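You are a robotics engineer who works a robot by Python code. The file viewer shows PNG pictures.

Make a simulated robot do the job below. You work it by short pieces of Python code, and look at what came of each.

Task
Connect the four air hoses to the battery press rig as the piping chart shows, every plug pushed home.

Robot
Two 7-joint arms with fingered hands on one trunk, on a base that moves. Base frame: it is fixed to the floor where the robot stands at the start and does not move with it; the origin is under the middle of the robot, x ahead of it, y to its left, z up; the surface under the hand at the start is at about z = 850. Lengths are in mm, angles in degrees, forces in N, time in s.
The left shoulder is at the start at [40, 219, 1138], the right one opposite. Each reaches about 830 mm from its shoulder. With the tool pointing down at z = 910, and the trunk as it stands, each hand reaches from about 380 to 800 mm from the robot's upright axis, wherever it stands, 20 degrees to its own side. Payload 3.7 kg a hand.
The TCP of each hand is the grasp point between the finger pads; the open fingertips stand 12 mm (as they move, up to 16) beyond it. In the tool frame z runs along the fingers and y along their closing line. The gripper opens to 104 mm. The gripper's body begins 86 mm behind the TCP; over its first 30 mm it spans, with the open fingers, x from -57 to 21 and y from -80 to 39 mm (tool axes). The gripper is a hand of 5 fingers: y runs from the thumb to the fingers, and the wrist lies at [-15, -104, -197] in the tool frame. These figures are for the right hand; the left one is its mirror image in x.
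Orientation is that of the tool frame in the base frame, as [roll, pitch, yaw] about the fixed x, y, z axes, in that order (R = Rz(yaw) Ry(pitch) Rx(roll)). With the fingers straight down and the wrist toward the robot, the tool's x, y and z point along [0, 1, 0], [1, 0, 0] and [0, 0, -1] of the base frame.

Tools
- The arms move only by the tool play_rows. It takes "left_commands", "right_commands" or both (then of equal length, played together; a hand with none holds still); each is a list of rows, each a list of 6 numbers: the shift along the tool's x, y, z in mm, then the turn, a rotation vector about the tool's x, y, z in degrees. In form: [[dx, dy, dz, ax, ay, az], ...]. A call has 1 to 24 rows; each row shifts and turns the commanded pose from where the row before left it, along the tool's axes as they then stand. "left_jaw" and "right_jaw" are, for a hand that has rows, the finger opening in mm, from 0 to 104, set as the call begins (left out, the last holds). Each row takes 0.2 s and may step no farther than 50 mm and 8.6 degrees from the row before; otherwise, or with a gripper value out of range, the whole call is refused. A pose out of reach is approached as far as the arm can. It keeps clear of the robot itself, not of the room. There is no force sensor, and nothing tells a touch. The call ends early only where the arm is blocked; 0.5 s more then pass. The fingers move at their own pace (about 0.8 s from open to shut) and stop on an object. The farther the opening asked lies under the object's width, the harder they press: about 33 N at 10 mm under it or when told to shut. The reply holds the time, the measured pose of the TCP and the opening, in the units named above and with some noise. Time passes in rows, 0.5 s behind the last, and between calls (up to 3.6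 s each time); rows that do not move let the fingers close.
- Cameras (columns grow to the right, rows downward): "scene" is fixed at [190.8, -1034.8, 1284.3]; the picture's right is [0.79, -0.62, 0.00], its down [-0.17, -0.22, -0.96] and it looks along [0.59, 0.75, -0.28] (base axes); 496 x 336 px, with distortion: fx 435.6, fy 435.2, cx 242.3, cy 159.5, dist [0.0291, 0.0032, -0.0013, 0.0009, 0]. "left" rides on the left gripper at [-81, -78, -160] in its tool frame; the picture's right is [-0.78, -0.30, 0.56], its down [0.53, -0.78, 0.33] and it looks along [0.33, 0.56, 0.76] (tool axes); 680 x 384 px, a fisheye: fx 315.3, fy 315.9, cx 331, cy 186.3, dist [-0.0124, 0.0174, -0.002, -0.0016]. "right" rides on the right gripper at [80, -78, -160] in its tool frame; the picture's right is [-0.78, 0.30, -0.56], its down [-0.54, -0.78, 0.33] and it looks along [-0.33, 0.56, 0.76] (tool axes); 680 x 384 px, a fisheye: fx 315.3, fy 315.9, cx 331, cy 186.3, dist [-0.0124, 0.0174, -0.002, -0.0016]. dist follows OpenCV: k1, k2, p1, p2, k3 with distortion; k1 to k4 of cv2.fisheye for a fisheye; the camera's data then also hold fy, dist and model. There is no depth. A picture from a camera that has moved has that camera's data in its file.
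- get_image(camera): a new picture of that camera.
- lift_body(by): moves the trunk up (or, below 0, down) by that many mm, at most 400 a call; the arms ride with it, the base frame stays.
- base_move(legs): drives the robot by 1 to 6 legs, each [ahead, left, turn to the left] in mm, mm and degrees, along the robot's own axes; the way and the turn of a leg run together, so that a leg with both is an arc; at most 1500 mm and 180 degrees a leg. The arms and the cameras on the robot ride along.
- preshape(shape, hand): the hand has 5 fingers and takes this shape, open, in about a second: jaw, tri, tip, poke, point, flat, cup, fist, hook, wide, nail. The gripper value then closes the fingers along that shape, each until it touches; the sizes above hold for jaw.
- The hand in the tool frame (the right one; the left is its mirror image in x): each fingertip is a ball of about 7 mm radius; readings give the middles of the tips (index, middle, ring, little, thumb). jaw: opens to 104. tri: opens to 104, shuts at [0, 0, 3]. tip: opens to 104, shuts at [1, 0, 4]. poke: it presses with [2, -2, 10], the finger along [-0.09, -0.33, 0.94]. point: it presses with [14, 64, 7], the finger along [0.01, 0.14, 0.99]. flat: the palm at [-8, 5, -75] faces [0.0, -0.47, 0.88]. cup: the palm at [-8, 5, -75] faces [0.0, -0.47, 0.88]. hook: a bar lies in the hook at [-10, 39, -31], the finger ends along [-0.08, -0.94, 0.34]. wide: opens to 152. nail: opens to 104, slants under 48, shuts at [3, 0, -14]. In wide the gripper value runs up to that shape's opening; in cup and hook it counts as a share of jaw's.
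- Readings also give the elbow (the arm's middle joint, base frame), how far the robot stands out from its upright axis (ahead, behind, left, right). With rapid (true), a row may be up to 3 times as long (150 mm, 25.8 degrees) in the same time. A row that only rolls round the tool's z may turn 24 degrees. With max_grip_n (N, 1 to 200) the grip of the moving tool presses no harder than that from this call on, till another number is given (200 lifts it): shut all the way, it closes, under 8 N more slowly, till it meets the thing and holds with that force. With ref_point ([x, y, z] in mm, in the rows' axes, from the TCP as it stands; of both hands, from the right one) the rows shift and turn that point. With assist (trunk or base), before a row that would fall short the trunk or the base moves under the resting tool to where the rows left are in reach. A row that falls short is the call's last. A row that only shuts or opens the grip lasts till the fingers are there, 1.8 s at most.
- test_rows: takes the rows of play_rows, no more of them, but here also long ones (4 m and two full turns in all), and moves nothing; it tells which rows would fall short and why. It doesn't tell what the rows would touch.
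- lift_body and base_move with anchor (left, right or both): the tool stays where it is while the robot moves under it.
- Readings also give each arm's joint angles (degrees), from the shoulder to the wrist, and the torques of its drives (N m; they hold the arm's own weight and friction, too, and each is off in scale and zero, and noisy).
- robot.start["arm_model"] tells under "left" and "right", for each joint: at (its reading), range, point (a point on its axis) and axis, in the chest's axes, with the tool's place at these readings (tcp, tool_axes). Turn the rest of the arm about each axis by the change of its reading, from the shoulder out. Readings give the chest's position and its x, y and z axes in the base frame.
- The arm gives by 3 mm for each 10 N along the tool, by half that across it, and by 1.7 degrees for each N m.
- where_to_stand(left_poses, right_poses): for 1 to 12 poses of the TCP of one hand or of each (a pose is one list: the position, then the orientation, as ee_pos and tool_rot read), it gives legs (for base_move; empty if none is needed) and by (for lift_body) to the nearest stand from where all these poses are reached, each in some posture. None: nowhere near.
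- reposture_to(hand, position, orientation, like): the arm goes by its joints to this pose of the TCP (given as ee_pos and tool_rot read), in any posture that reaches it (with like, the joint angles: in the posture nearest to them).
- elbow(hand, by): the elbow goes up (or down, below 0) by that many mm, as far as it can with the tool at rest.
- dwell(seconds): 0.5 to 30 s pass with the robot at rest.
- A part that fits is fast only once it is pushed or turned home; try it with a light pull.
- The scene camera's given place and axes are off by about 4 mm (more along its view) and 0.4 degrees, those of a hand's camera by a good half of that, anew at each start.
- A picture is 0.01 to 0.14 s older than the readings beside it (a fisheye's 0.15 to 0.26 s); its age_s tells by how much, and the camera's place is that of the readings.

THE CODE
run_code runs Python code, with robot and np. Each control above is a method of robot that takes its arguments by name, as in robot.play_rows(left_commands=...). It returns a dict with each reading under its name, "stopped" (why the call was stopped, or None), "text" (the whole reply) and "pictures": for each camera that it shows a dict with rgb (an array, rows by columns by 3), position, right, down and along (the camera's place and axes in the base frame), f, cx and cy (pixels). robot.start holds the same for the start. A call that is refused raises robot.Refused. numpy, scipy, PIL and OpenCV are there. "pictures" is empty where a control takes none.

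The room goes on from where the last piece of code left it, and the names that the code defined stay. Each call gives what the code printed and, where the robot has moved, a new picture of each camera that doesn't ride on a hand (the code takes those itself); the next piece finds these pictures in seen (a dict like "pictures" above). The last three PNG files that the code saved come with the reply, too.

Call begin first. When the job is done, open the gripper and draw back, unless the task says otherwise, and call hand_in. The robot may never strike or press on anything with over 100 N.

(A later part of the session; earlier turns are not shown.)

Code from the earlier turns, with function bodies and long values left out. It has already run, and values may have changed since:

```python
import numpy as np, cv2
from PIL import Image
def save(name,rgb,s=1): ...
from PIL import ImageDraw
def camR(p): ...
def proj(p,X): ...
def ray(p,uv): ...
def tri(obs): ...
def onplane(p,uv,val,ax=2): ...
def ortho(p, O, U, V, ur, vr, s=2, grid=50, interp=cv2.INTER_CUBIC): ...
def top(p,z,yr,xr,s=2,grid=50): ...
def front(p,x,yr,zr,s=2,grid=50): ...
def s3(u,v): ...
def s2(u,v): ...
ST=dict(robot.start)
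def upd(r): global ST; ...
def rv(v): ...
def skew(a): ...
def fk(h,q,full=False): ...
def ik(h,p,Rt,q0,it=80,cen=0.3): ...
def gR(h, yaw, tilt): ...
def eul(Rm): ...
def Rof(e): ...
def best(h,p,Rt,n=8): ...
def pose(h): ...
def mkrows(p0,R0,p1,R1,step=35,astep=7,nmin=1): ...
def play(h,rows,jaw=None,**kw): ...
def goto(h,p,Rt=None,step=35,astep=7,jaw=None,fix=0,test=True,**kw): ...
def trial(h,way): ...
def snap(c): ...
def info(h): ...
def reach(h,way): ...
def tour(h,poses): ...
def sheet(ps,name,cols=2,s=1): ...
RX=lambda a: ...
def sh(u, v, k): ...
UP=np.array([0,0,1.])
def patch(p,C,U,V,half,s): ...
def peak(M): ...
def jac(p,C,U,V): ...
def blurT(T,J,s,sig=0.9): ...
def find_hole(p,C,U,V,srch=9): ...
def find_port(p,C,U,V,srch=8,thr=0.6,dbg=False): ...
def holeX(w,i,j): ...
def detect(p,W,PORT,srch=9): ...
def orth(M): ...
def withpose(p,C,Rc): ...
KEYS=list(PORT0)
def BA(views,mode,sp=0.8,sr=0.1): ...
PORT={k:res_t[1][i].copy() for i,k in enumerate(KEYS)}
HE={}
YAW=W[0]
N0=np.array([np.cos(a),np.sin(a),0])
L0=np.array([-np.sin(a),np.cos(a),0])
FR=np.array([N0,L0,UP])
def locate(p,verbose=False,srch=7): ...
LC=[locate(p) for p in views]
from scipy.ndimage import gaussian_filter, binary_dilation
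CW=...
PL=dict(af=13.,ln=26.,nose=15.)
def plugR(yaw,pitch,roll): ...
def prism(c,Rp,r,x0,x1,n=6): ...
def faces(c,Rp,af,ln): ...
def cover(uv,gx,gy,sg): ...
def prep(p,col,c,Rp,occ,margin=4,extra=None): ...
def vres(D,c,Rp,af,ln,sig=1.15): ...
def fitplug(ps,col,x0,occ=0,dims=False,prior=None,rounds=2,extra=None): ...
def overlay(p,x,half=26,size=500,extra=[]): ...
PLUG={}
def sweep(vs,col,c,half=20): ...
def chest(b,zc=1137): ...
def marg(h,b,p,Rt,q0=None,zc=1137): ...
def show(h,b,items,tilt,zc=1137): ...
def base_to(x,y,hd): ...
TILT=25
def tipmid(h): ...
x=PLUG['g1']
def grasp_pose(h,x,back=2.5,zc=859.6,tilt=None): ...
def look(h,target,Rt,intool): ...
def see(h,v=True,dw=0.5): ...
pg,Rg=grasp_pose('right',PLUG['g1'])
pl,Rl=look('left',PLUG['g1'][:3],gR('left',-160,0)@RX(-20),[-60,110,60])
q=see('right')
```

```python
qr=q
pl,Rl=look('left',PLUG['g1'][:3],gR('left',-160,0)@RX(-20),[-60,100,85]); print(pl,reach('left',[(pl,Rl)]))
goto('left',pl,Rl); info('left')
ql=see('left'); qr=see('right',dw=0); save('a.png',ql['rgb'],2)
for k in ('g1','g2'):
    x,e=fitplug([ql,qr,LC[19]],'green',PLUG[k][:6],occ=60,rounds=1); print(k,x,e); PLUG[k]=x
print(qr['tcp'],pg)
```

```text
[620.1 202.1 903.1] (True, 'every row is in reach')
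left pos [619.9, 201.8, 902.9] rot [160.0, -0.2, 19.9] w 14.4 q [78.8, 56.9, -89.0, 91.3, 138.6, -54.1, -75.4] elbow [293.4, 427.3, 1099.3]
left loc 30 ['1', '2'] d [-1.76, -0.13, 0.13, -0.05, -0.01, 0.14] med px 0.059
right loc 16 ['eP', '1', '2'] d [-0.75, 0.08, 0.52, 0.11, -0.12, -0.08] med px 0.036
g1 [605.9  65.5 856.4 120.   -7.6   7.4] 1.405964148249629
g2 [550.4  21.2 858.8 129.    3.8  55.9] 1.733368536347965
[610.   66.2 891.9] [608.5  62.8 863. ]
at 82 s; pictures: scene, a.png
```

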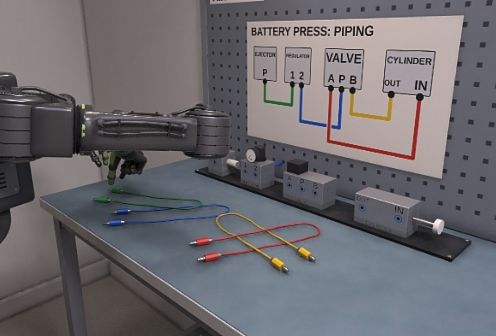

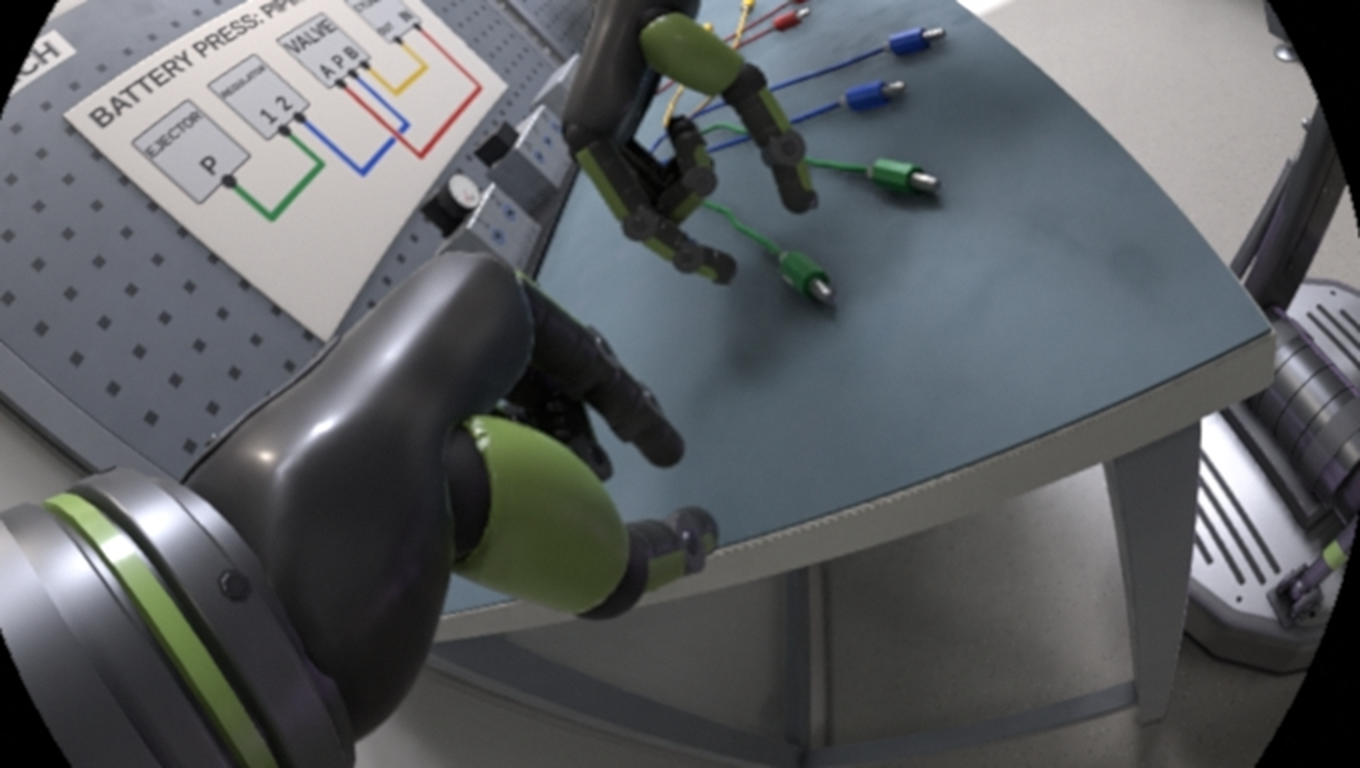

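```python
def delta(h,q,p,Rt=None,step=12,astep=5,jaw=None,**kw):
    # move from the located pose q to (p,Rt)
    Rt=q['R'] if Rt is None else Rt
    return play(h,mkrows(q['tcp'],q['R'],np.array(p,float),Rt,step,astep),jaw,**kw)
def crop(q,X,half=45,s=5):
    u=proj(q,np.array(X,float)); u0,v0=int(u[0]-half*1.3),int(u[1]-half)
    im=Image.fromarray(q['rgb']).crop((u0,v0,u0+int(half*2.6),v0+2*half))
    return im.resize((im.width*s,im.height*s),Image.BICUBIC)
def gam(im,g=0.6): return (255*(np.array(im)/255.)**g).astype(np.uint8)
x=PLUG['g1'].copy(); x[3]=121
pg,Rg=grasp_pose('right',x)
delta('right',qr,pg+[0,0,6],Rg); qr=see('right'); print(qr['tcp']-pg)
delta('right',qr,pg,Rg,step=3); qr=see('right'); print(qr['tcp']-pg); ql=see('left',dw=0)
print(ST['right_fingertips'],ST['right_joint torques'])
sheet([gam(crop(qr,x[:3],50,6)),gam(crop(ql,x[:3],50,6))],'a.png',2)
```

```text
right loc 13 ['eP', '1', '2'] d [-0.65, 0.02, -0.05, 0.03, -0.06, -0.02] med px 0.025
[ 0.1 -1.1  5.9]
right loc 13 ['eP', '1', '2'] d [-0.55, -0.2, 0.09, 0.02, -0.1, -0.01] med px 0.031
[0.1 0.6 0.6]
left loc 30 ['1', '2'] d [-1.62, -0.24, 0.08, -0.05, 0.0, 0.15] med px 0.048
[[-0.3, 22.6, 4.5], [-9.0, -2.7, -47.3], [-24.7, -6.6, -55.0], [-37.6, -8.0, -62.1], [-0.3, -23.9, 2.9]] [14.44, -1.12, 5.92, 1.63, -0.47, 0.43, 0.12]
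at 84 s; pictures: scene, a.png
```

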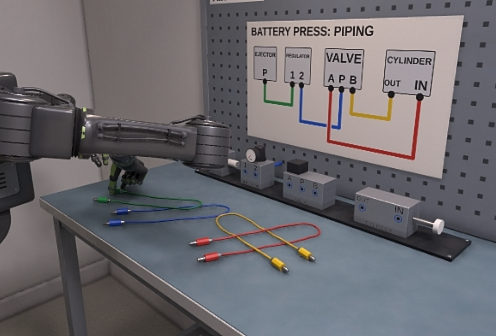

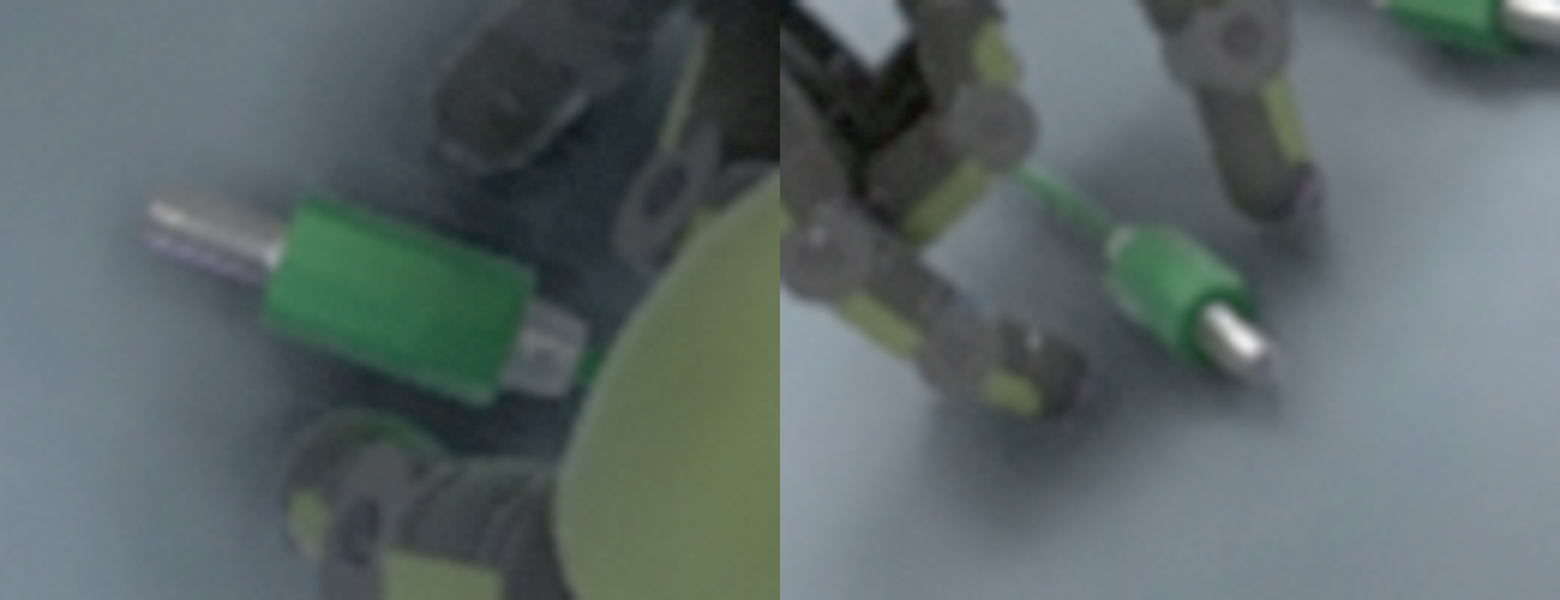

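```python
def shift(h,v,step=12,jaw=None,n=1,**kw):
    p0,R0=pose(h); return play(h,mkrows(p0,R0,p0+np.array(v,float),R0,step,5,n),jaw,**kw)
x1,e=fitplug([qr,ql,LC[19]],'green',PLUG['g1'][:6],occ=40,rounds=1); print(x1,e)
shift('right',[0,0,-1.4]); qr=see('right'); print(qr['tcp']-pg,ST['right_joint torques'])
play('right',[[0]*6]*3,jaw=0,max_grip_n=12); print(ST['right_grip_width'],ST['right_fingertips'])
qr=see('right'); ql=see('left',dw=0); print(qr['tcp']-pg,ST['right_grip_width'],ST['right_fingertips'])
sheet([gam(crop(qr,x[:3],50,6)),gam(crop(ql,x[:3],50,6))],'a.png',2)
```

```text
[605.7  65.9 857.  120.6  -2.8  12.1] 1.9613630657660457
right loc 13 ['eP', '1', '2'] d [-0.54, -0.44, -0.04, 0.09, -0.06, -0.06] med px 0.034
[ 0.   0.8 -0.5] [14.32, -0.76, 6.07, 1.36, -0.47, 0.42, 0.17]
10.3 [[1.4, 9.0, 4.3], [-7.8, -3.1, -55.8], [-23.5, -7.6, -63.1], [-35.9, -6.7, -69.0], [-0.3, -14.8, 2.4]]
right loc 13 ['eP', '1', '2'] d [-0.53, -0.42, -0.13, 0.08, -0.06, -0.06] med px 0.026
left loc 30 ['1', '2'] d [-1.51, -0.21, 0.11, -0.05, -0.0, 0.14] med px 0.054
[ 0.   0.7 -0.5] 10.3 [[1.4, 9.0, 4.3], [-8.3, -2.6, -57.5], [-25.2, -6.4, -63.6], [-36.7, -6.1, -69.6], [-0.3, -14.8, 2.4]]
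at 88 s; pictures: scene, a.png
```

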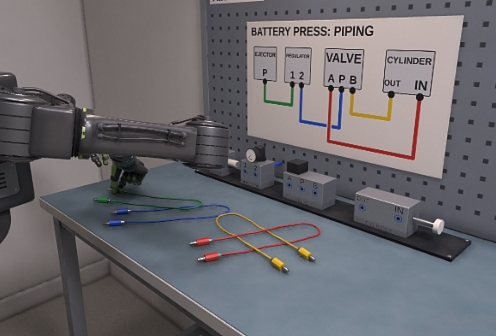

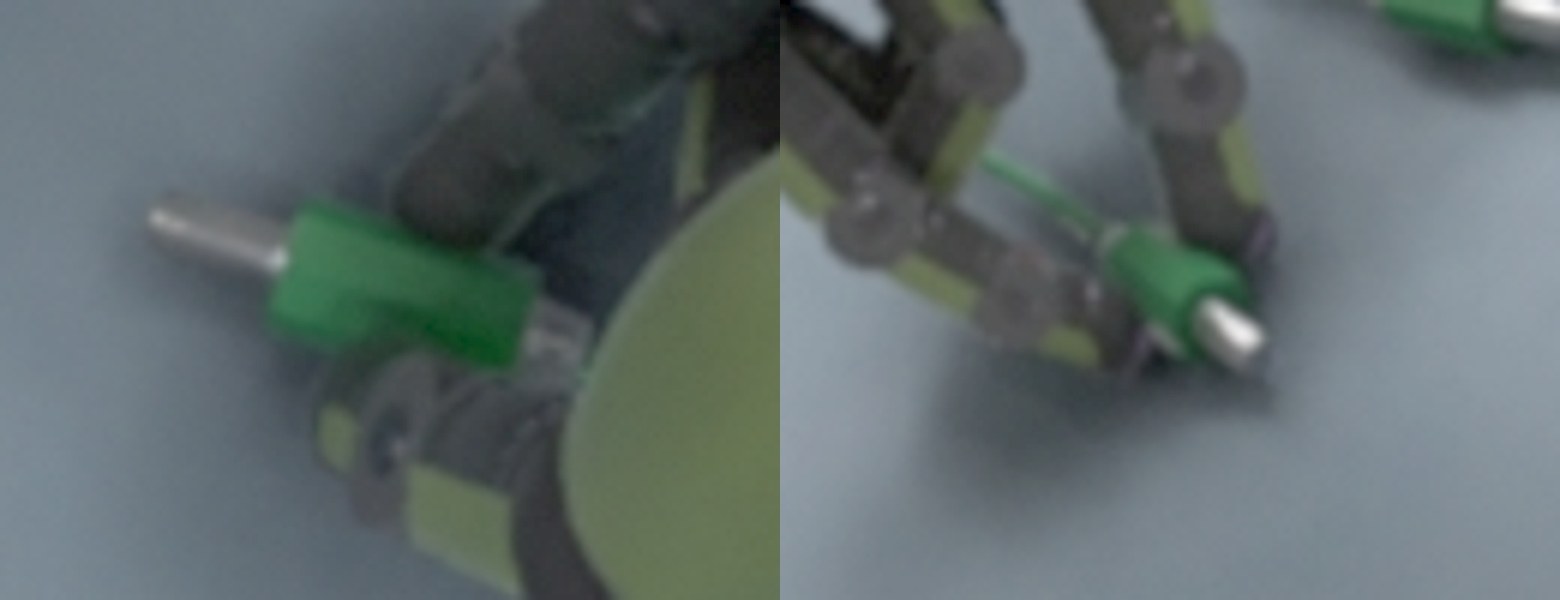

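```python
play('right',[[0]*6]*3,jaw=0,max_grip_n=25); print(ST['right_grip_width'],ST['right_fingertips'])
shift('right',[0,0,40],step=8)
qr=see('right'); ql=see('left',dw=0); print(ST['right_grip_width'],ST['right_fingertips'])
x0=np.r_[x1[:3]+[0,0,41],121,0,30]
xg,e=fitplug([qr,ql],'green',x0,occ=45,rounds=2); print(xg,e)
def inhand(q,x): return q['R'].T@(np.array(x[:3])-q['tcp']),q['R'].T@plugR(*x[3:6])
print(inhand(qr,xg)[0],np.round(inhand(qr,xg)[1][:,0],3).tolist())
sheet([gam(overlay(qr,xg,size=780)),gam(overlay(ql,xg,size=780))],'a.png',2)
```

```text
7.1 [[1.4, 9.0, 4.3], [-7.9, -2.1, -58.0], [-24.8, -4.7, -65.3], [-36.7, -6.1, -69.6], [-0.3, -14.8, 2.4]]
right loc 19 ['eP', '1', '2'] d [-0.62, -0.58, -0.08, 0.05, 0.0, -0.07] med px 0.028
left loc 30 ['1', '2'] d [-1.59, -0.18, 0.16, -0.06, 0.0, 0.14] med px 0.051
7.0 [[1.4, 9.0, 4.3], [-7.9, -2.1, -58.0], [-24.8, -4.7, -65.3], [-36.7, -6.1, -69.6], [-0.3, -14.8, 2.4]]
[606.1  64.8 897.  124.5  -4.8  23.9] 3.5167252344858353
[ 0.7 -0.9  6.1] [0.865, -0.065, 0.498]
at 90 s; pictures: scene, a.png
```

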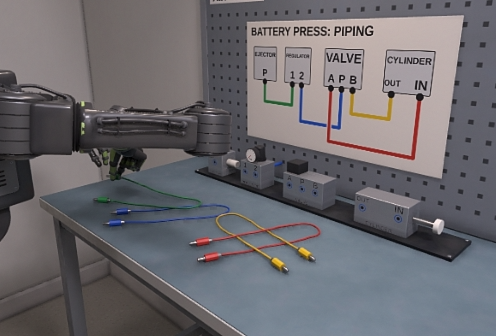

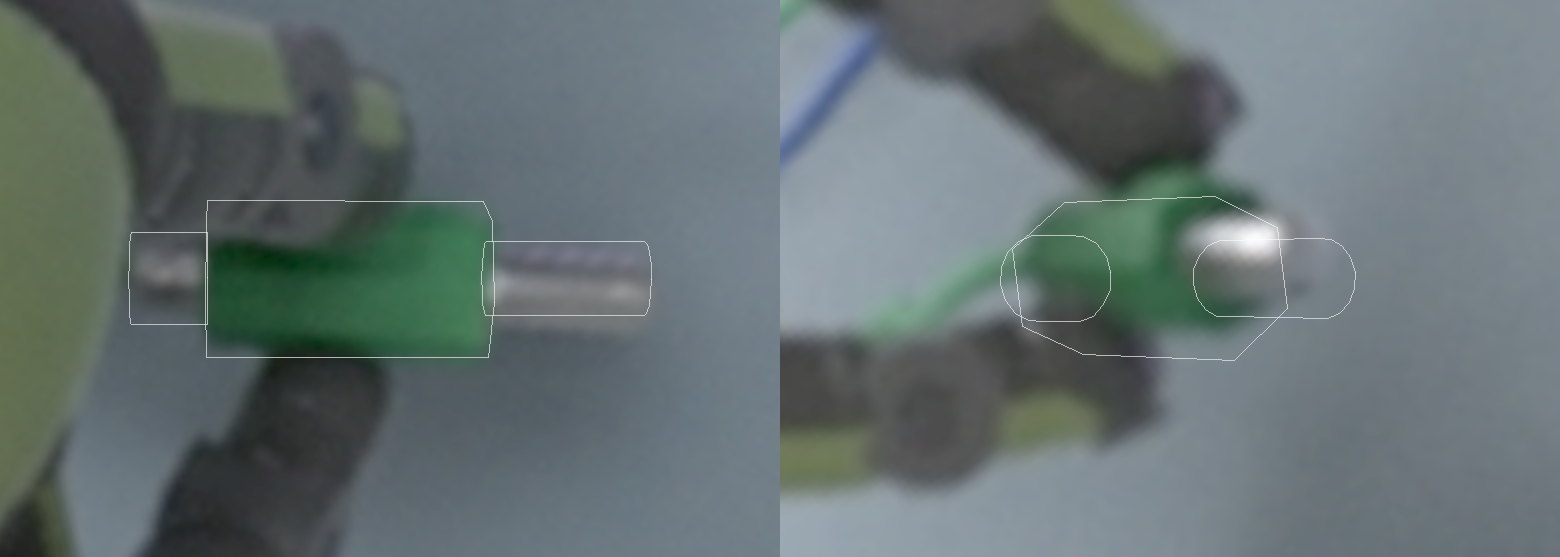

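```python
goto('right',[640,30,950],gR('right',100,TILT),step=20)
goto('right',[750,-80,950],gR('right',50,TILT),step=20)
goto('right',PORT['1']-N0*80+[0,0,8],gR('right',YAW,TILT),step=20); info('right')
qr=see('right'); save('a.png',qr['rgb'],2)
T=PORT['1']-N0*45
for yw,tl,rx,it in ((-100,20,-30,[-70,90,50]),(-130,10,-35,[-70,90,50]),(-150,0,-40,[-60,100,60]),(-150,-15,-45,[-40,110,60]),(-120,30,-30,[-100,60,40])):
    pl,Rl=look('left',T,gR('left',yw,tl)@RX(rx),it)
    cam=pl+Rl@HE['left'][0]
    print(yw,tl,rx,'tcp',FR@(pl-T),'cam',FR@(cam-T),'wrist',FR@(pl+Rl@[15,-104,-197]-T),reach('left',[(pl,Rl)]))
```

```text
right pos [826.5, -135.4, 906.6] rot [179.8, -24.9, 6.5] w 7.0 q [81.0, 27.2, -87.5, 87.4, 47.2, -115.6, 161.8] elbow [630.9, -327.5, 1094.7]
right loc 10 ['1', '2'] d [0.84, -0.5, 0.94, -0.05, 0.04, 0.02] med px 0.033
-100 20 -30 tcp [-80.2  91.7 -25.5] cam [-232.7   92.9   93.8] wrist [-245.5  197.6   80.8] (True, 'every row is in reach')
-130 10 -35 tcp [-21.9 120.5 -22.7] cam [-175.1  188.1   74.6] wrist [-134.8  286.5   74.9] (True, 'every row is in reach')
-150 0 -40 tcp [  9.1 129.5 -18.3] cam [-129.1  245.4   52.5] wrist [-59.5 324.7  65.7] (True, 'every row is in reach')
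-150 -15 -45 tcp [ -4.2 129.3 -23.8] cam [-155.4  245.5   10. ] wrist [-91.4 323.4  43.6] (True, 'every row is in reach')
-120 30 -30 tcp [ -5.  114.3 -46. ] cam [-135.2  184.7   78.9] wrist [-113.6  284.5   49.2] (True, 'every row is in reach')
at 96 s; pictures: scene, a.png
```

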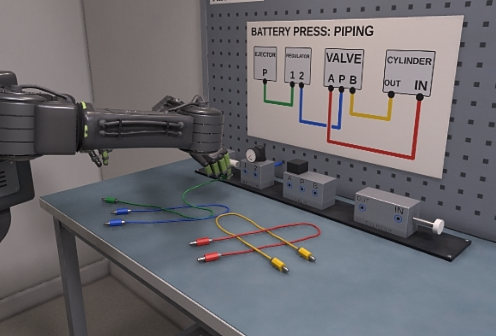

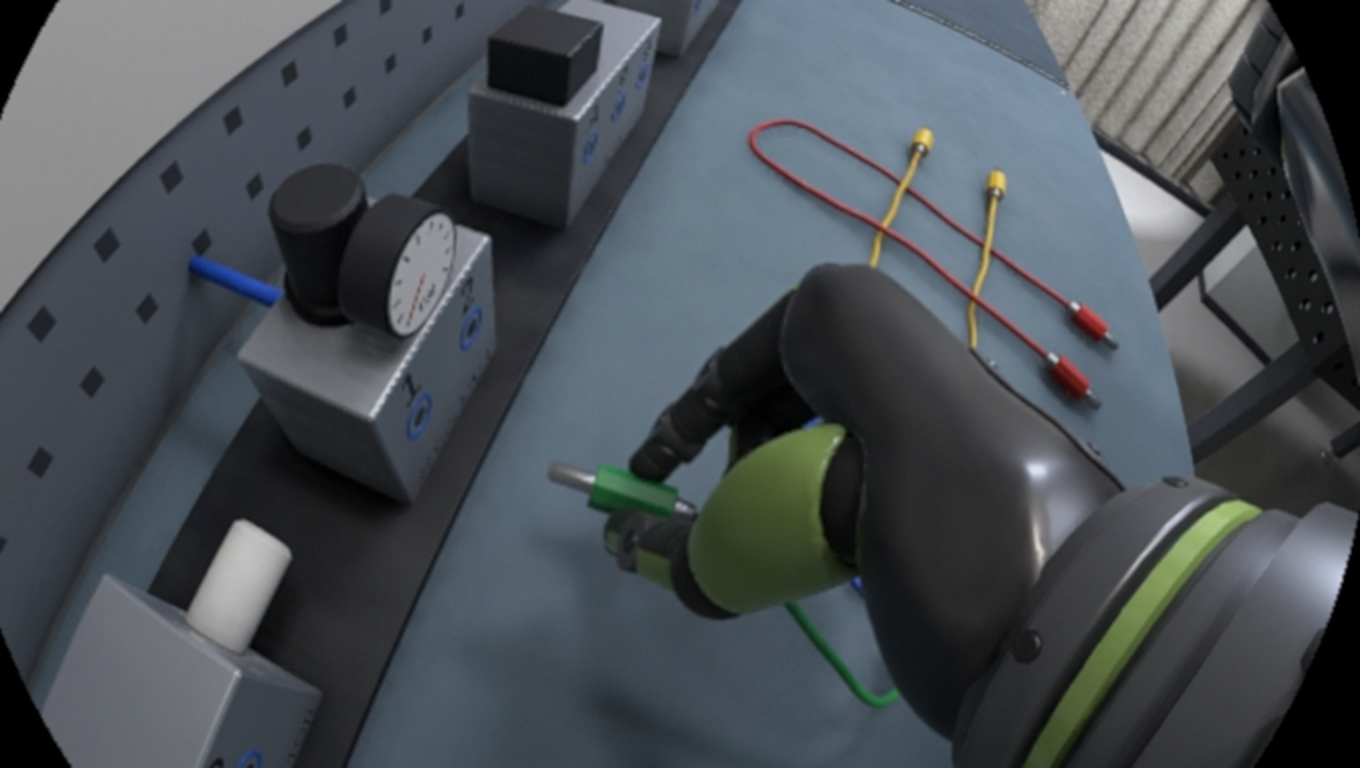

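```python
r=upd(robot.elbow(hand='right',by=60)); print(r['stopped']); info('right')
Rl=gR('left',-150,0)@RX(-42)
pl=T+FR.T@np.array([-30,135,22])
print(reach('left',[([680,200,960],Rl),(pl,Rl)]))
goto('left',[680,200,960],Rl); goto('left',pl,Rl,step=20); info('left')
ql=see('left'); qr=see('right',dw=0); save('a.png',ql['rgb'],2)
```

```text
None
right pos [826.0, -135.1, 907.1] rot [179.9, -24.9, 6.5] w 6.9 q [93.6, 25.8, -106.4, 87.4, 61.9, -105.2, 169.6] elbow [634.0, -317.4, 1151.2]
(True, 'every row is in reach')
left pos [815.8, 0.2, 921.4] rot [138.3, -0.1, 30.4] w 14.4 q [64.9, 15.9, -68.3, 59.4, 135.0, -39.0, -77.1] elbow [440.2, 280.3, 1012.6]
left loc 14 ['1', '2'] d [-0.23, -0.64, 0.17, -0.06, 0.03, -0.03] med px 0.039
right loc 10 ['1', '2'] d [0.24, 0.77, 0.4, -0.03, 0.04, 0.03] med px 0.03
at 103 s; pictures: scene, a.png
```

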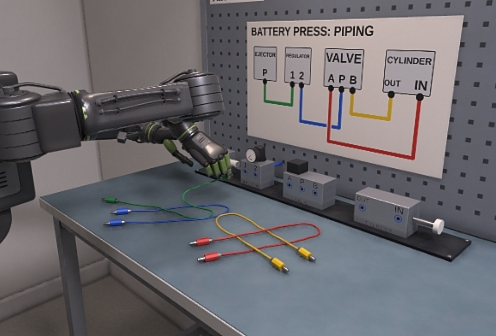

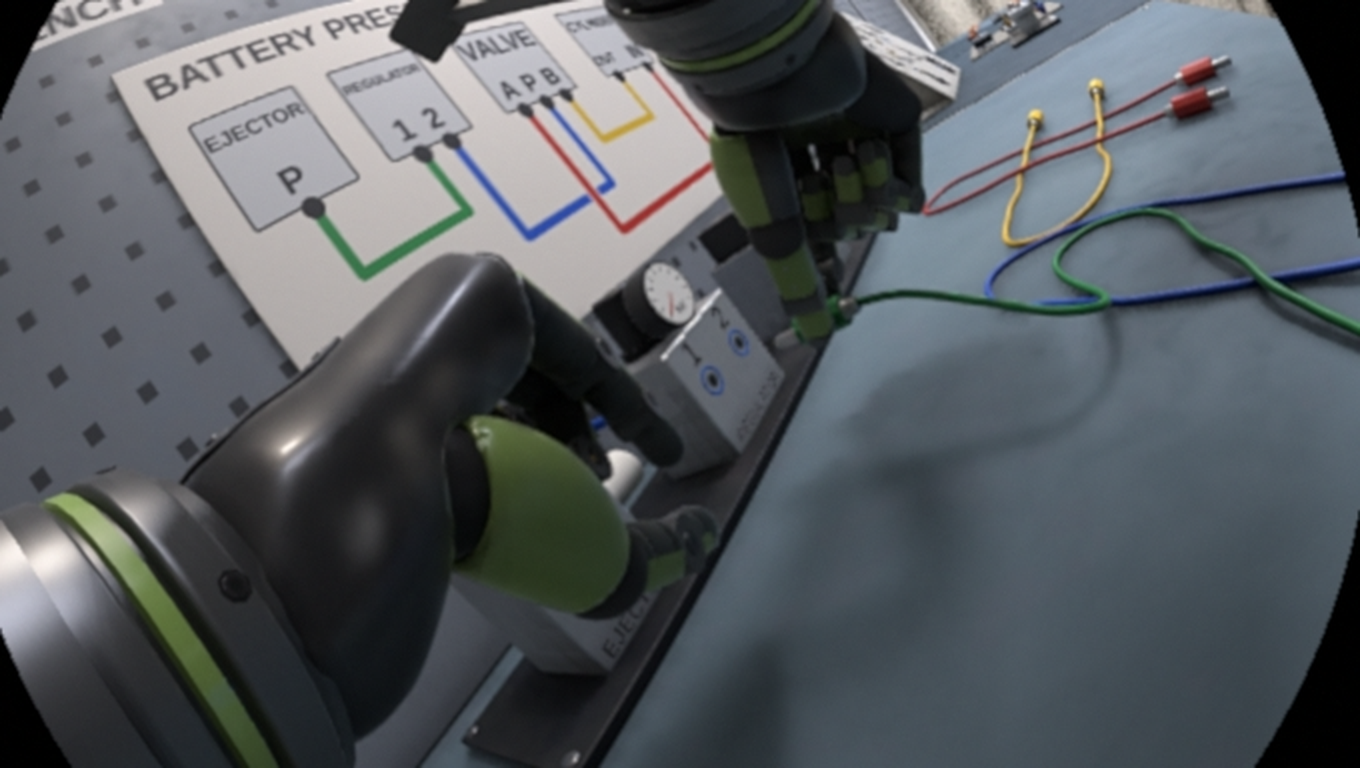

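```python
def vplane(q,C,U):
    w=C-q['position']; V=np.cross(w,U); V/=np.linalg.norm(V)
    if V@(UP+(L0 if q['position']@L0<C@L0 else -L0))<0: V=-V
    return V
def duo(qs,C,U=None,x=None,ur=(-30,45),vr=(16,-16),s=16,name='a.png'):
    global DU
    U=N0 if U is None else U; DU=(qs,np.array(C,float),U); ims=[]
    for q in qs:
        V=vplane(q,C,U); im=ortho(q,C,U,V,ur,vr,s,0)
        a=np.array(im).astype(float); a=np.clip(a/np.percentile(a,99.5),0,1)**0.6*255
        im=Image.fromarray(a.astype(np.uint8)); dr=ImageDraw.Draw(im,'RGBA')
        for u in range(int(np.ceil(ur[0]/5)*5),int(ur[1]),5):
            dr.line([((u-ur[0])*s,0),((u-ur[0])*s,im.height)],fill=(255,255,255,30)); dr.text(((u-ur[0])*s+2,2),str(u),fill=(255,255,0,255))
        for v in range(int(np.ceil(vr[1]/5)*5),int(vr[0])+1,5):
            dr.line([(0,(vr[0]-v)*s),(im.width,(vr[0]-v)*s)],fill=(255,255,255,30 if v else 70)); dr.text((2,(vr[0]-v)*s+2),str(v),fill=(255,255,0,255))
        if x is not None:
            n=np.cross(U,V)
            def to(X):
                d=X-q['position']; t=((C-q['position'])@n)/(d@n); Y=q['position']+d*t[:,None]-C
                return np.c_[(Y@U-ur[0])*s,(vr[0]-Y@V)*s]
            c=np.array(x[:3]); Rp=plugR(*x[3:6]); h=PL['ln']/2
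            for r,a_,b_,n_ in ((7.0,-h,h,16),(3.5,h,h+PL['nose'],16),(4.3,-h-7,-h,16)):
                g=cv2.convexHull(to(np.vstack(prism(c,Rp,r,a_,b_,n_))).astype(np.float32))[:,0]
                dr.line([tuple(t) for t in g]+[tuple(g[0])],fill=(255,120,255,150))
        ims.append(im)
    sheet(ims,name,1)
    global DUP; DUP=(ur,vr,s,ims[0].height)
def click(*pts):
    qs,C,U=DU; ur,vr,s,H=DUP; obs=[]
    for i,(q,(a,b)) in enumerate(zip(qs,pts)):
        X=C+U*(a/s+ur[0])+vplane(q,C,U)*(vr[0]-(b-i*H)/s); obs.append((q,proj(q,X)))
    X,e=tri(obs); return X,e
C=qr['tcp']+qr['R']@[0,-2,4]
duo([qr,ql],C)
```

```text
at 103 s; pictures: a.png
```

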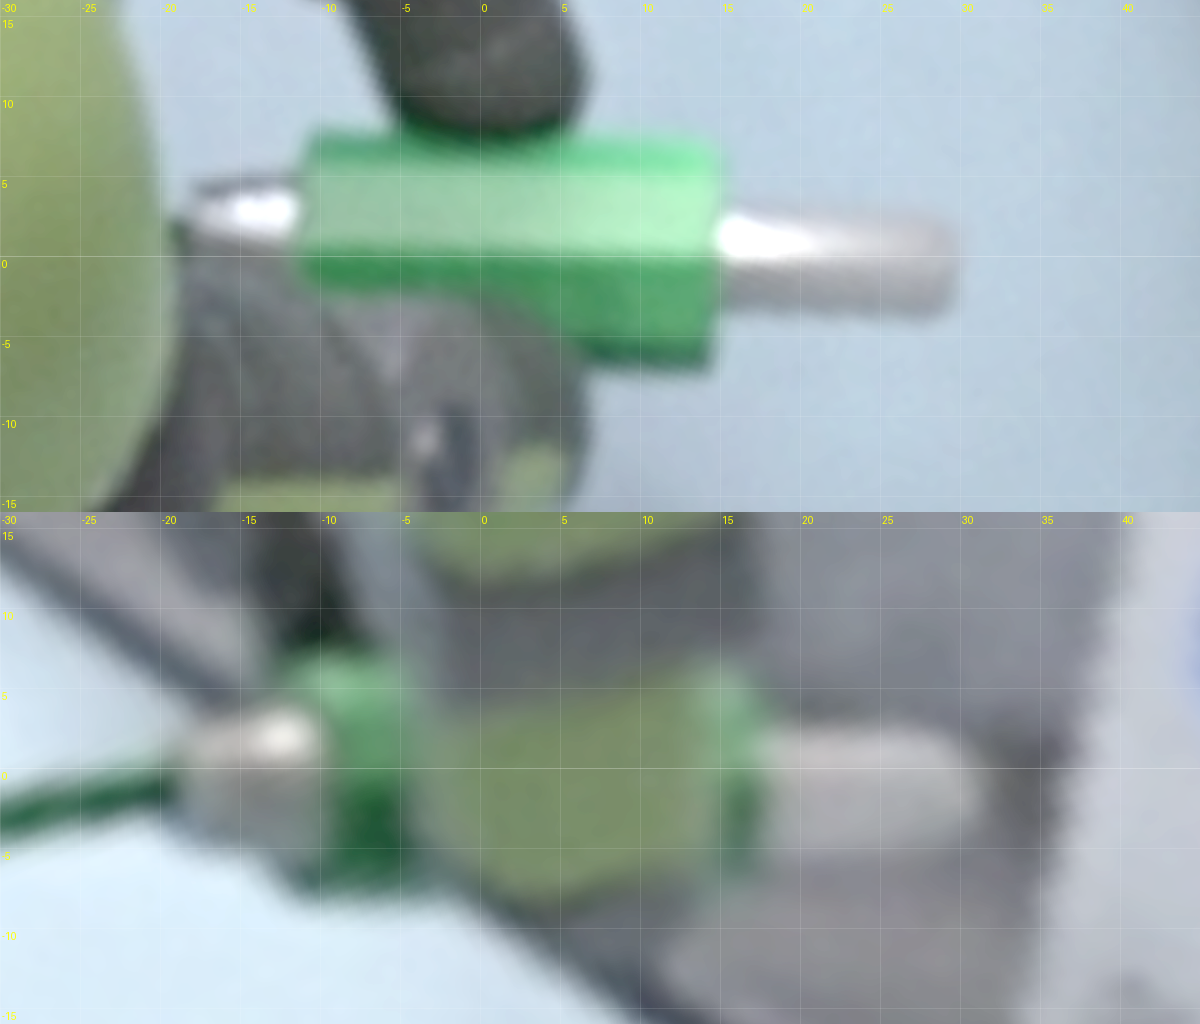

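```python
def setplug(h,q,tip,rear):
    global IH
    d=(tip-rear); Ln=np.linalg.norm(d); d/=Ln
    IH=(q['R'].T@(tip-q['tcp']),q['R'].T@d)
    print('len',round(Ln,1),'yaw-rel',round(np.degrees(np.arctan2(d@L0,d@N0)),1),'pitch',round(np.degrees(np.arcsin(d[2])),1),'in hand',np.round(IH[0],2).tolist(),np.round(IH[1],3).tolist())
def plugx(q):
    tip=q['tcp']+q['R']@IH[0]; d=q['R']@IH[1]
    return np.r_[tip-d*(PL['nose']+PL['ln']/2),np.degrees(np.arctan2(d[1],d[0])),np.degrees(np.arcsin(d[2])),0]
def tiprel(q,port): return np.round(FR@(q['tcp']+q['R']@IH[0]-PORT[port]),2).tolist()
def aligned(q,port,n,off=(0,0),rot=True):
    d=q['R']@IH[1]; ax=np.cross(d,N0); Rt=rv(ax/np.linalg.norm(ax)*np.arcsin(np.linalg.norm(ax)))@q['R'] if rot else q['R']
    return PORT[port]+N0*n+L0*off[0]+UP*off[1]-Rt@IH[0],Rt
tip,e1=click((962,266),(965,792)); rear,e2=click((305,246),(315,775)); print(e1,e2)
setplug('right',qr,tip,rear)
for k in KEYS:
    v=FR@PORT[k]; v[0]=885.8; PORT[k]=FR.T@v
pa,Ra=aligned(qr,'1',-12)
print(reach('right',[(pa,Ra),(pa+N0*30,Ra)]))
delta('right',qr,pa,Ra,step=10); info('right')
qr=see('right'); ql=see('left',dw=0); print(tiprel(qr,'1'))
duo([qr,ql],PORT['1']-N0*35,x=plugx(qr))
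```

```text
[[-0.2, 0.0], [0.1, -0.1]] [[-0.8, 0.2], [0.3, -0.4]]
len 41.0 yaw-rel 0.9 pitch -1.5 in hand [26.98, -2.11, 18.08] [0.897, -0.015, 0.443]
(True, 'every row is in reach')
right pos [861.2, -131.6, 902.8] rot [-179.9, -26.7, 5.9] w 8.4 q [93.4, 23.0, -107.4, 78.9, 60.4, -101.5, 166.1] elbow [636.6, -303.2, 1147.9]
right loc 13 ['1', '2'] d [0.67, 0.01, 0.14, -0.09, 0.06, -0.01] med px 0.032
left loc 13 ['1'] d [-0.1, -0.74, 0.15, -0.08, 0.0, -0.02] med px 0.03
[-12.92, 1.16, 0.21]
at 106 s; pictures: scene, a.png
```

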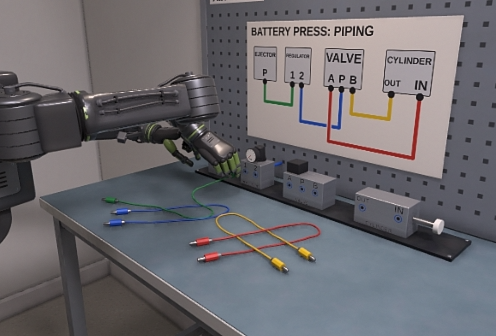

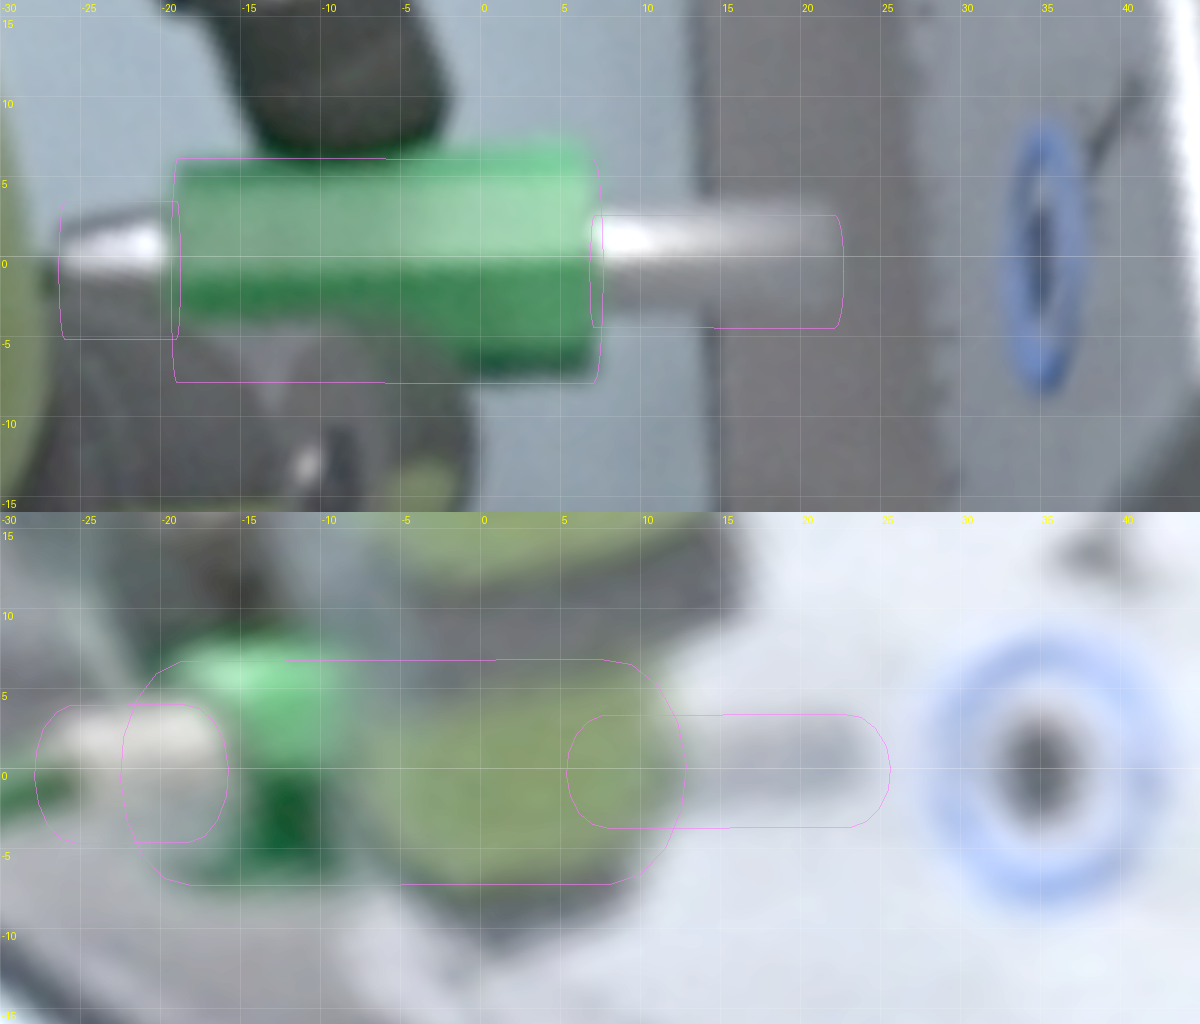

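```python
tip,e1=click((840,257),(845,757)); rear,e2=click((175,281),(185,765)); print(e1,e2)
setplug('right',qr,tip,rear); print(tiprel(qr,'1'))
pa,Ra=aligned(qr,'1',-3)
delta('right',qr,pa,Ra,step=4); info('right')
qr=see('right'); ql=see('left',dw=0); print(tiprel(qr,'1'))
duo([qr,ql],PORT['1']-N0*30,x=plugx(qr))
```

```text
[[0.0, -0.0], [-0.0, 0.0]] [[0.5, -0.2], [-0.2, 0.3]]
len 41.6 yaw-rel -1.8 pitch 0.3 in hand [27.5, -1.36, 17.62] [0.896, 0.021, 0.443]
[-12.67, 0.41, 0.86]
right pos [870.3, -131.6, 903.1] rot [179.8, -26.2, 7.8] w 8.4 q [93.3, 22.9, -107.5, 77.0, 59.6, -99.8, 162.9] elbow [634.8, -301.7, 1148.2]
right loc 13 ['1'] d [0.8, -0.41, 0.39, -0.09, 0.09, -0.02] med px 0.03
left loc 13 ['1'] d [-0.17, -0.87, 0.17, -0.09, 0.0, -0.02] med px 0.033
[-2.89, -0.26, 0.51]
at 107 s; pictures: scene, a.png
```

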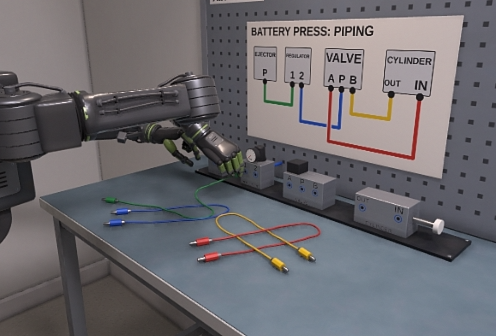

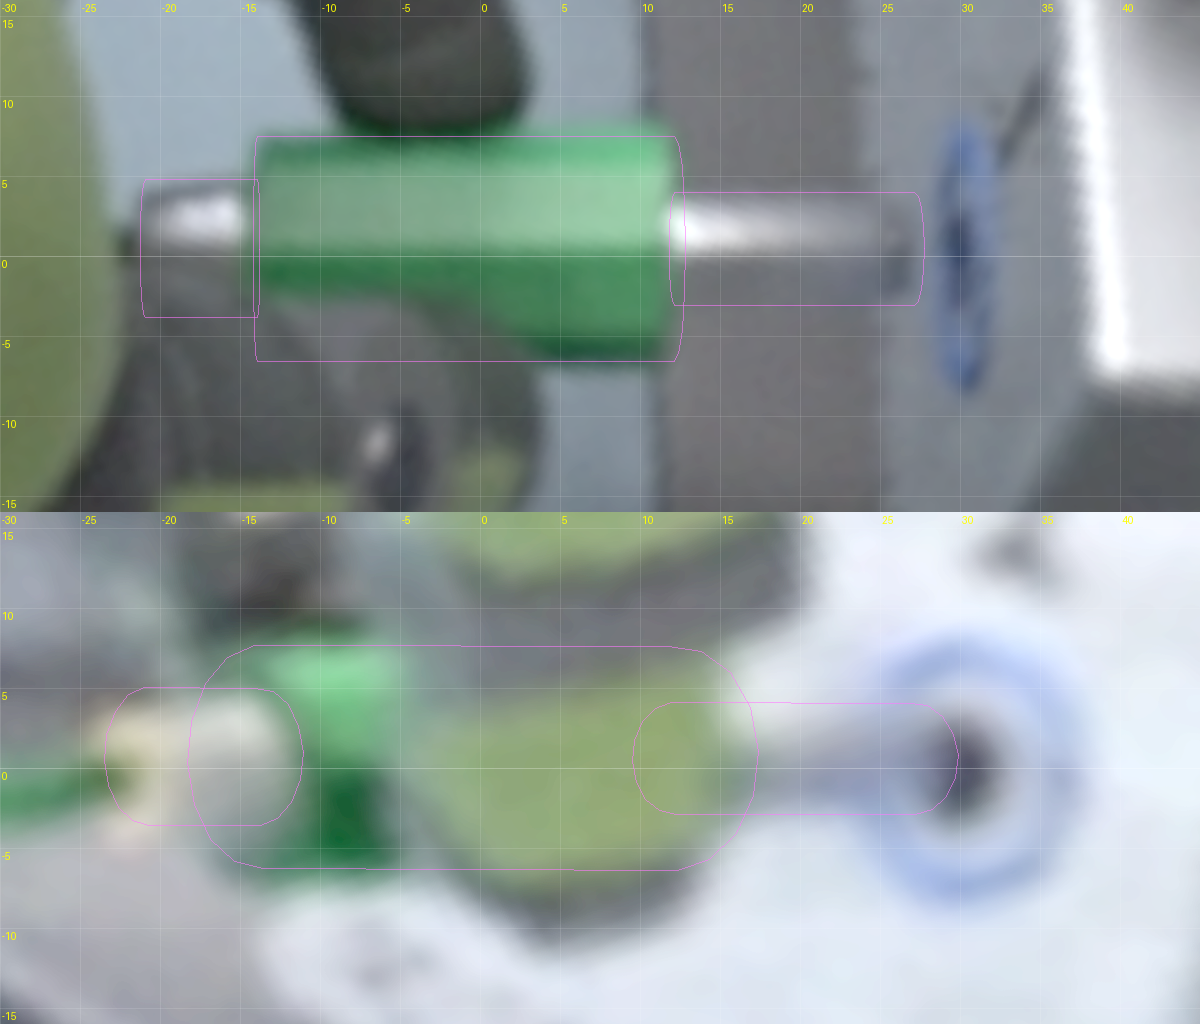

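```python
pa,Ra=aligned(qr,'1',-1.5,off=(0.2,0),rot=False)
delta('right',qr,pa,Ra,step=4); print(ST['right_joint torques'])
shift('right',N0*6.5,step=2)
qr=see('right'); ql=see('left',dw=0); print(tiprel(qr,'1'),ST['right_joint torques'],ST['right_grip_width'])
duo([qr,ql],PORT['1']-N0*30,x=plugx(qr))
```

```text
[18.62, -1.64, 5.16, -1.07, -0.63, -0.54, 0.14]
right loc 14 [] d [1.12, 0.24, 0.16, -0.12, 0.04, -0.13] med px 0.026
left loc 13 [] d [0.05, -0.48, -0.03, -0.04, -0.03, -0.03] med px 0.026
[4.27, 0.51, -1.03] [19.28, -2.28, 4.99, -0.44, -0.61, -0.17, 0.14] 8.3
at 110 s; pictures: scene, a.png
```

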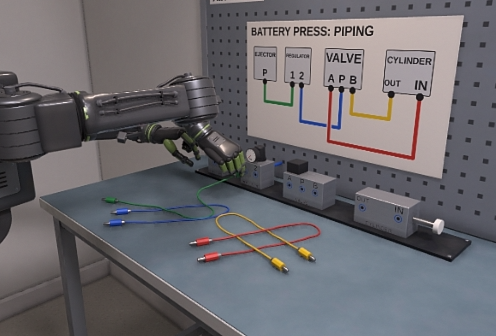

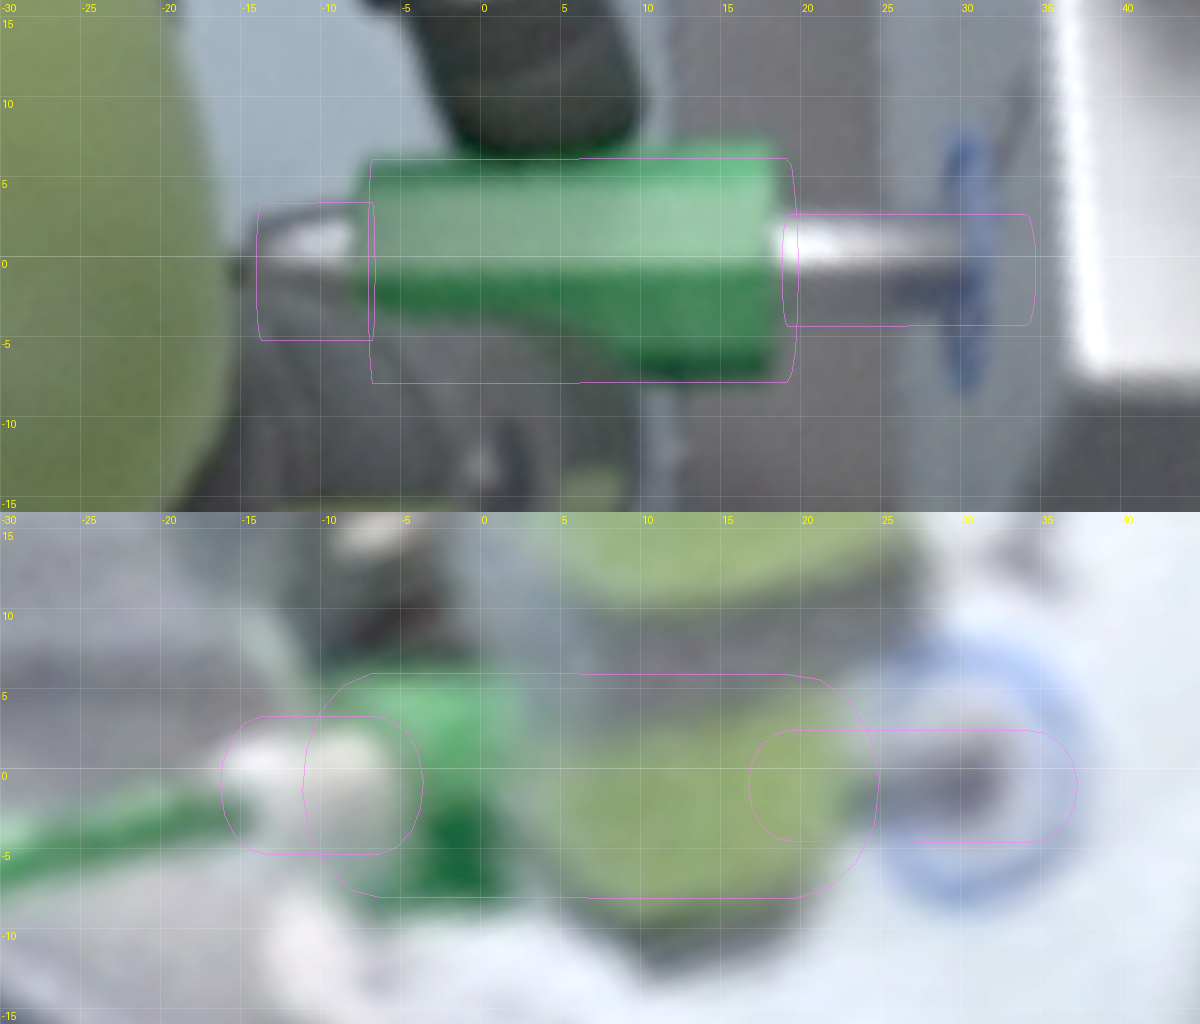

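```python
def force(h,t0):
    p,Rt,pts,axs=fk(h,ST[h+'_joint angles'],True)
    J=np.cross(axs,(p-pts)/1000); dt=np.array(ST[h+'_joint torques'])-t0
    w=1/np.array([.6,.6,.4,.3,.15,.15,.1])
    F=np.linalg.lstsq(J*w[:,None],dt*w,rcond=None)[0]
    return np.round(FR@(np.array(ST['chest axes']).T@F),1).tolist()
tq0=np.array([18.62,-1.64,5.16,-1.07,-0.63,-0.54,0.14])
print(force('right',tq0))
for v in ([4,-0.3,0.9],[4,0,0],[3,0,0]):
    shift('right',FR.T@np.array(v),step=2); qr=see('right',False); print(tiprel(qr,'1'),force('right',tq0),ST['right_grip_width'])
ql=see('left',dw=0)
duo([qr,ql],PORT['1']-N0*30,x=plugx(qr))
```

```text
[0.3, 1.5, -0.1]
[7.34, 0.61, 0.32] [4.7, 1.8, -0.3] 6.3
[10.7, 0.59, 0.55] [5.4, 2.3, -0.2] 6.1
[12.39, 0.58, 0.37] [10.6, 2.4, -0.7] 6.0
left loc 13 [] d [-0.4, -0.42, 0.02, -0.1, -0.06, -0.02] med px 0.024
at 114 s; pictures: scene, a.png
```

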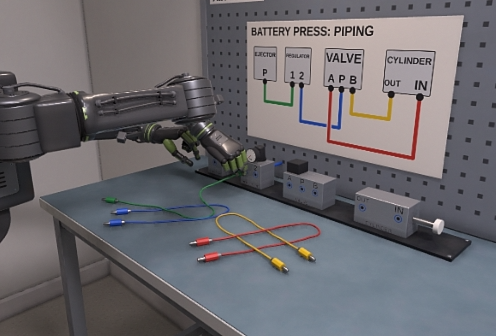

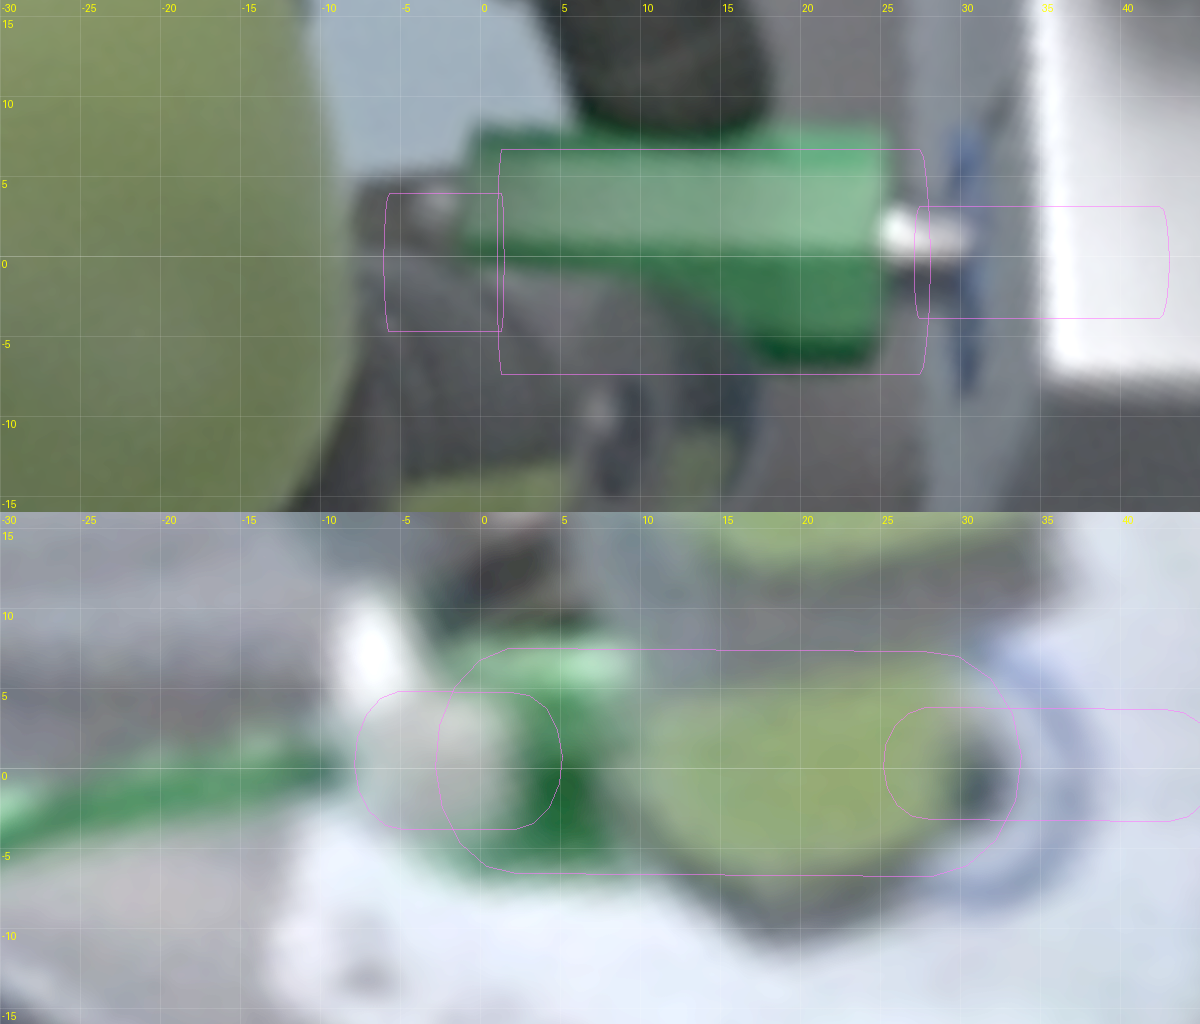

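```python
def strip(q,port,s=12):
    C=PORT[port]; im=ortho(q,C,N0,vplane(q,C,N0),(-40,10),(11,-11),s,5)
    a=np.array(im).astype(float); return (np.clip(a/np.percentile(a,99),0,1)**0.6*255).astype(np.uint8)
def gap(q,port,col):
    C=PORT[port]; V=vplane(q,C,N0); u=np.arange(-45,4,.25); v=np.arange(-5.5,5.6,.5)
    m=proj(q,C+u[None,:,None]*N0+v[:,None,None]*V).astype(np.float32)
    im=cv2.remap(q['rgb'].astype(np.float32),m[...,0],m[...,1],cv2.INTER_CUBIC)
    c=(im@CW[col]).mean(0); g=np.gradient(gaussian_filter(c,2)); g[u<-20]=0
    return -u[np.argmin(g)]
ims=[strip(qr,'1')]; print(gap(qr,'1','green'))
for i in range(3):
    shift('right',N0*2.5,step=1.3,max_grip_n=33); qr=see('right',False); F=force('right',tq0); print(tiprel(qr,'1'),F,ST['right_grip_width'],'gap',gap(qr,'1','green')); ims.append(strip(qr,'1'))
    if F[0]>24: break
sheet(ims,'a.png',2)
```

```text
4.75
[13.55, 1.39, 0.26] [14.0, 1.6, -0.9] 7.0 gap 4.25
[14.66, 1.87, 0.38] [16.8, 2.4, -1.0] 7.4 gap 3.75
[18.21, 2.24, -0.12] [13.8, 0.6, -1.1] 7.4 gap -0.0
at 117 s; pictures: scene, a.png
```

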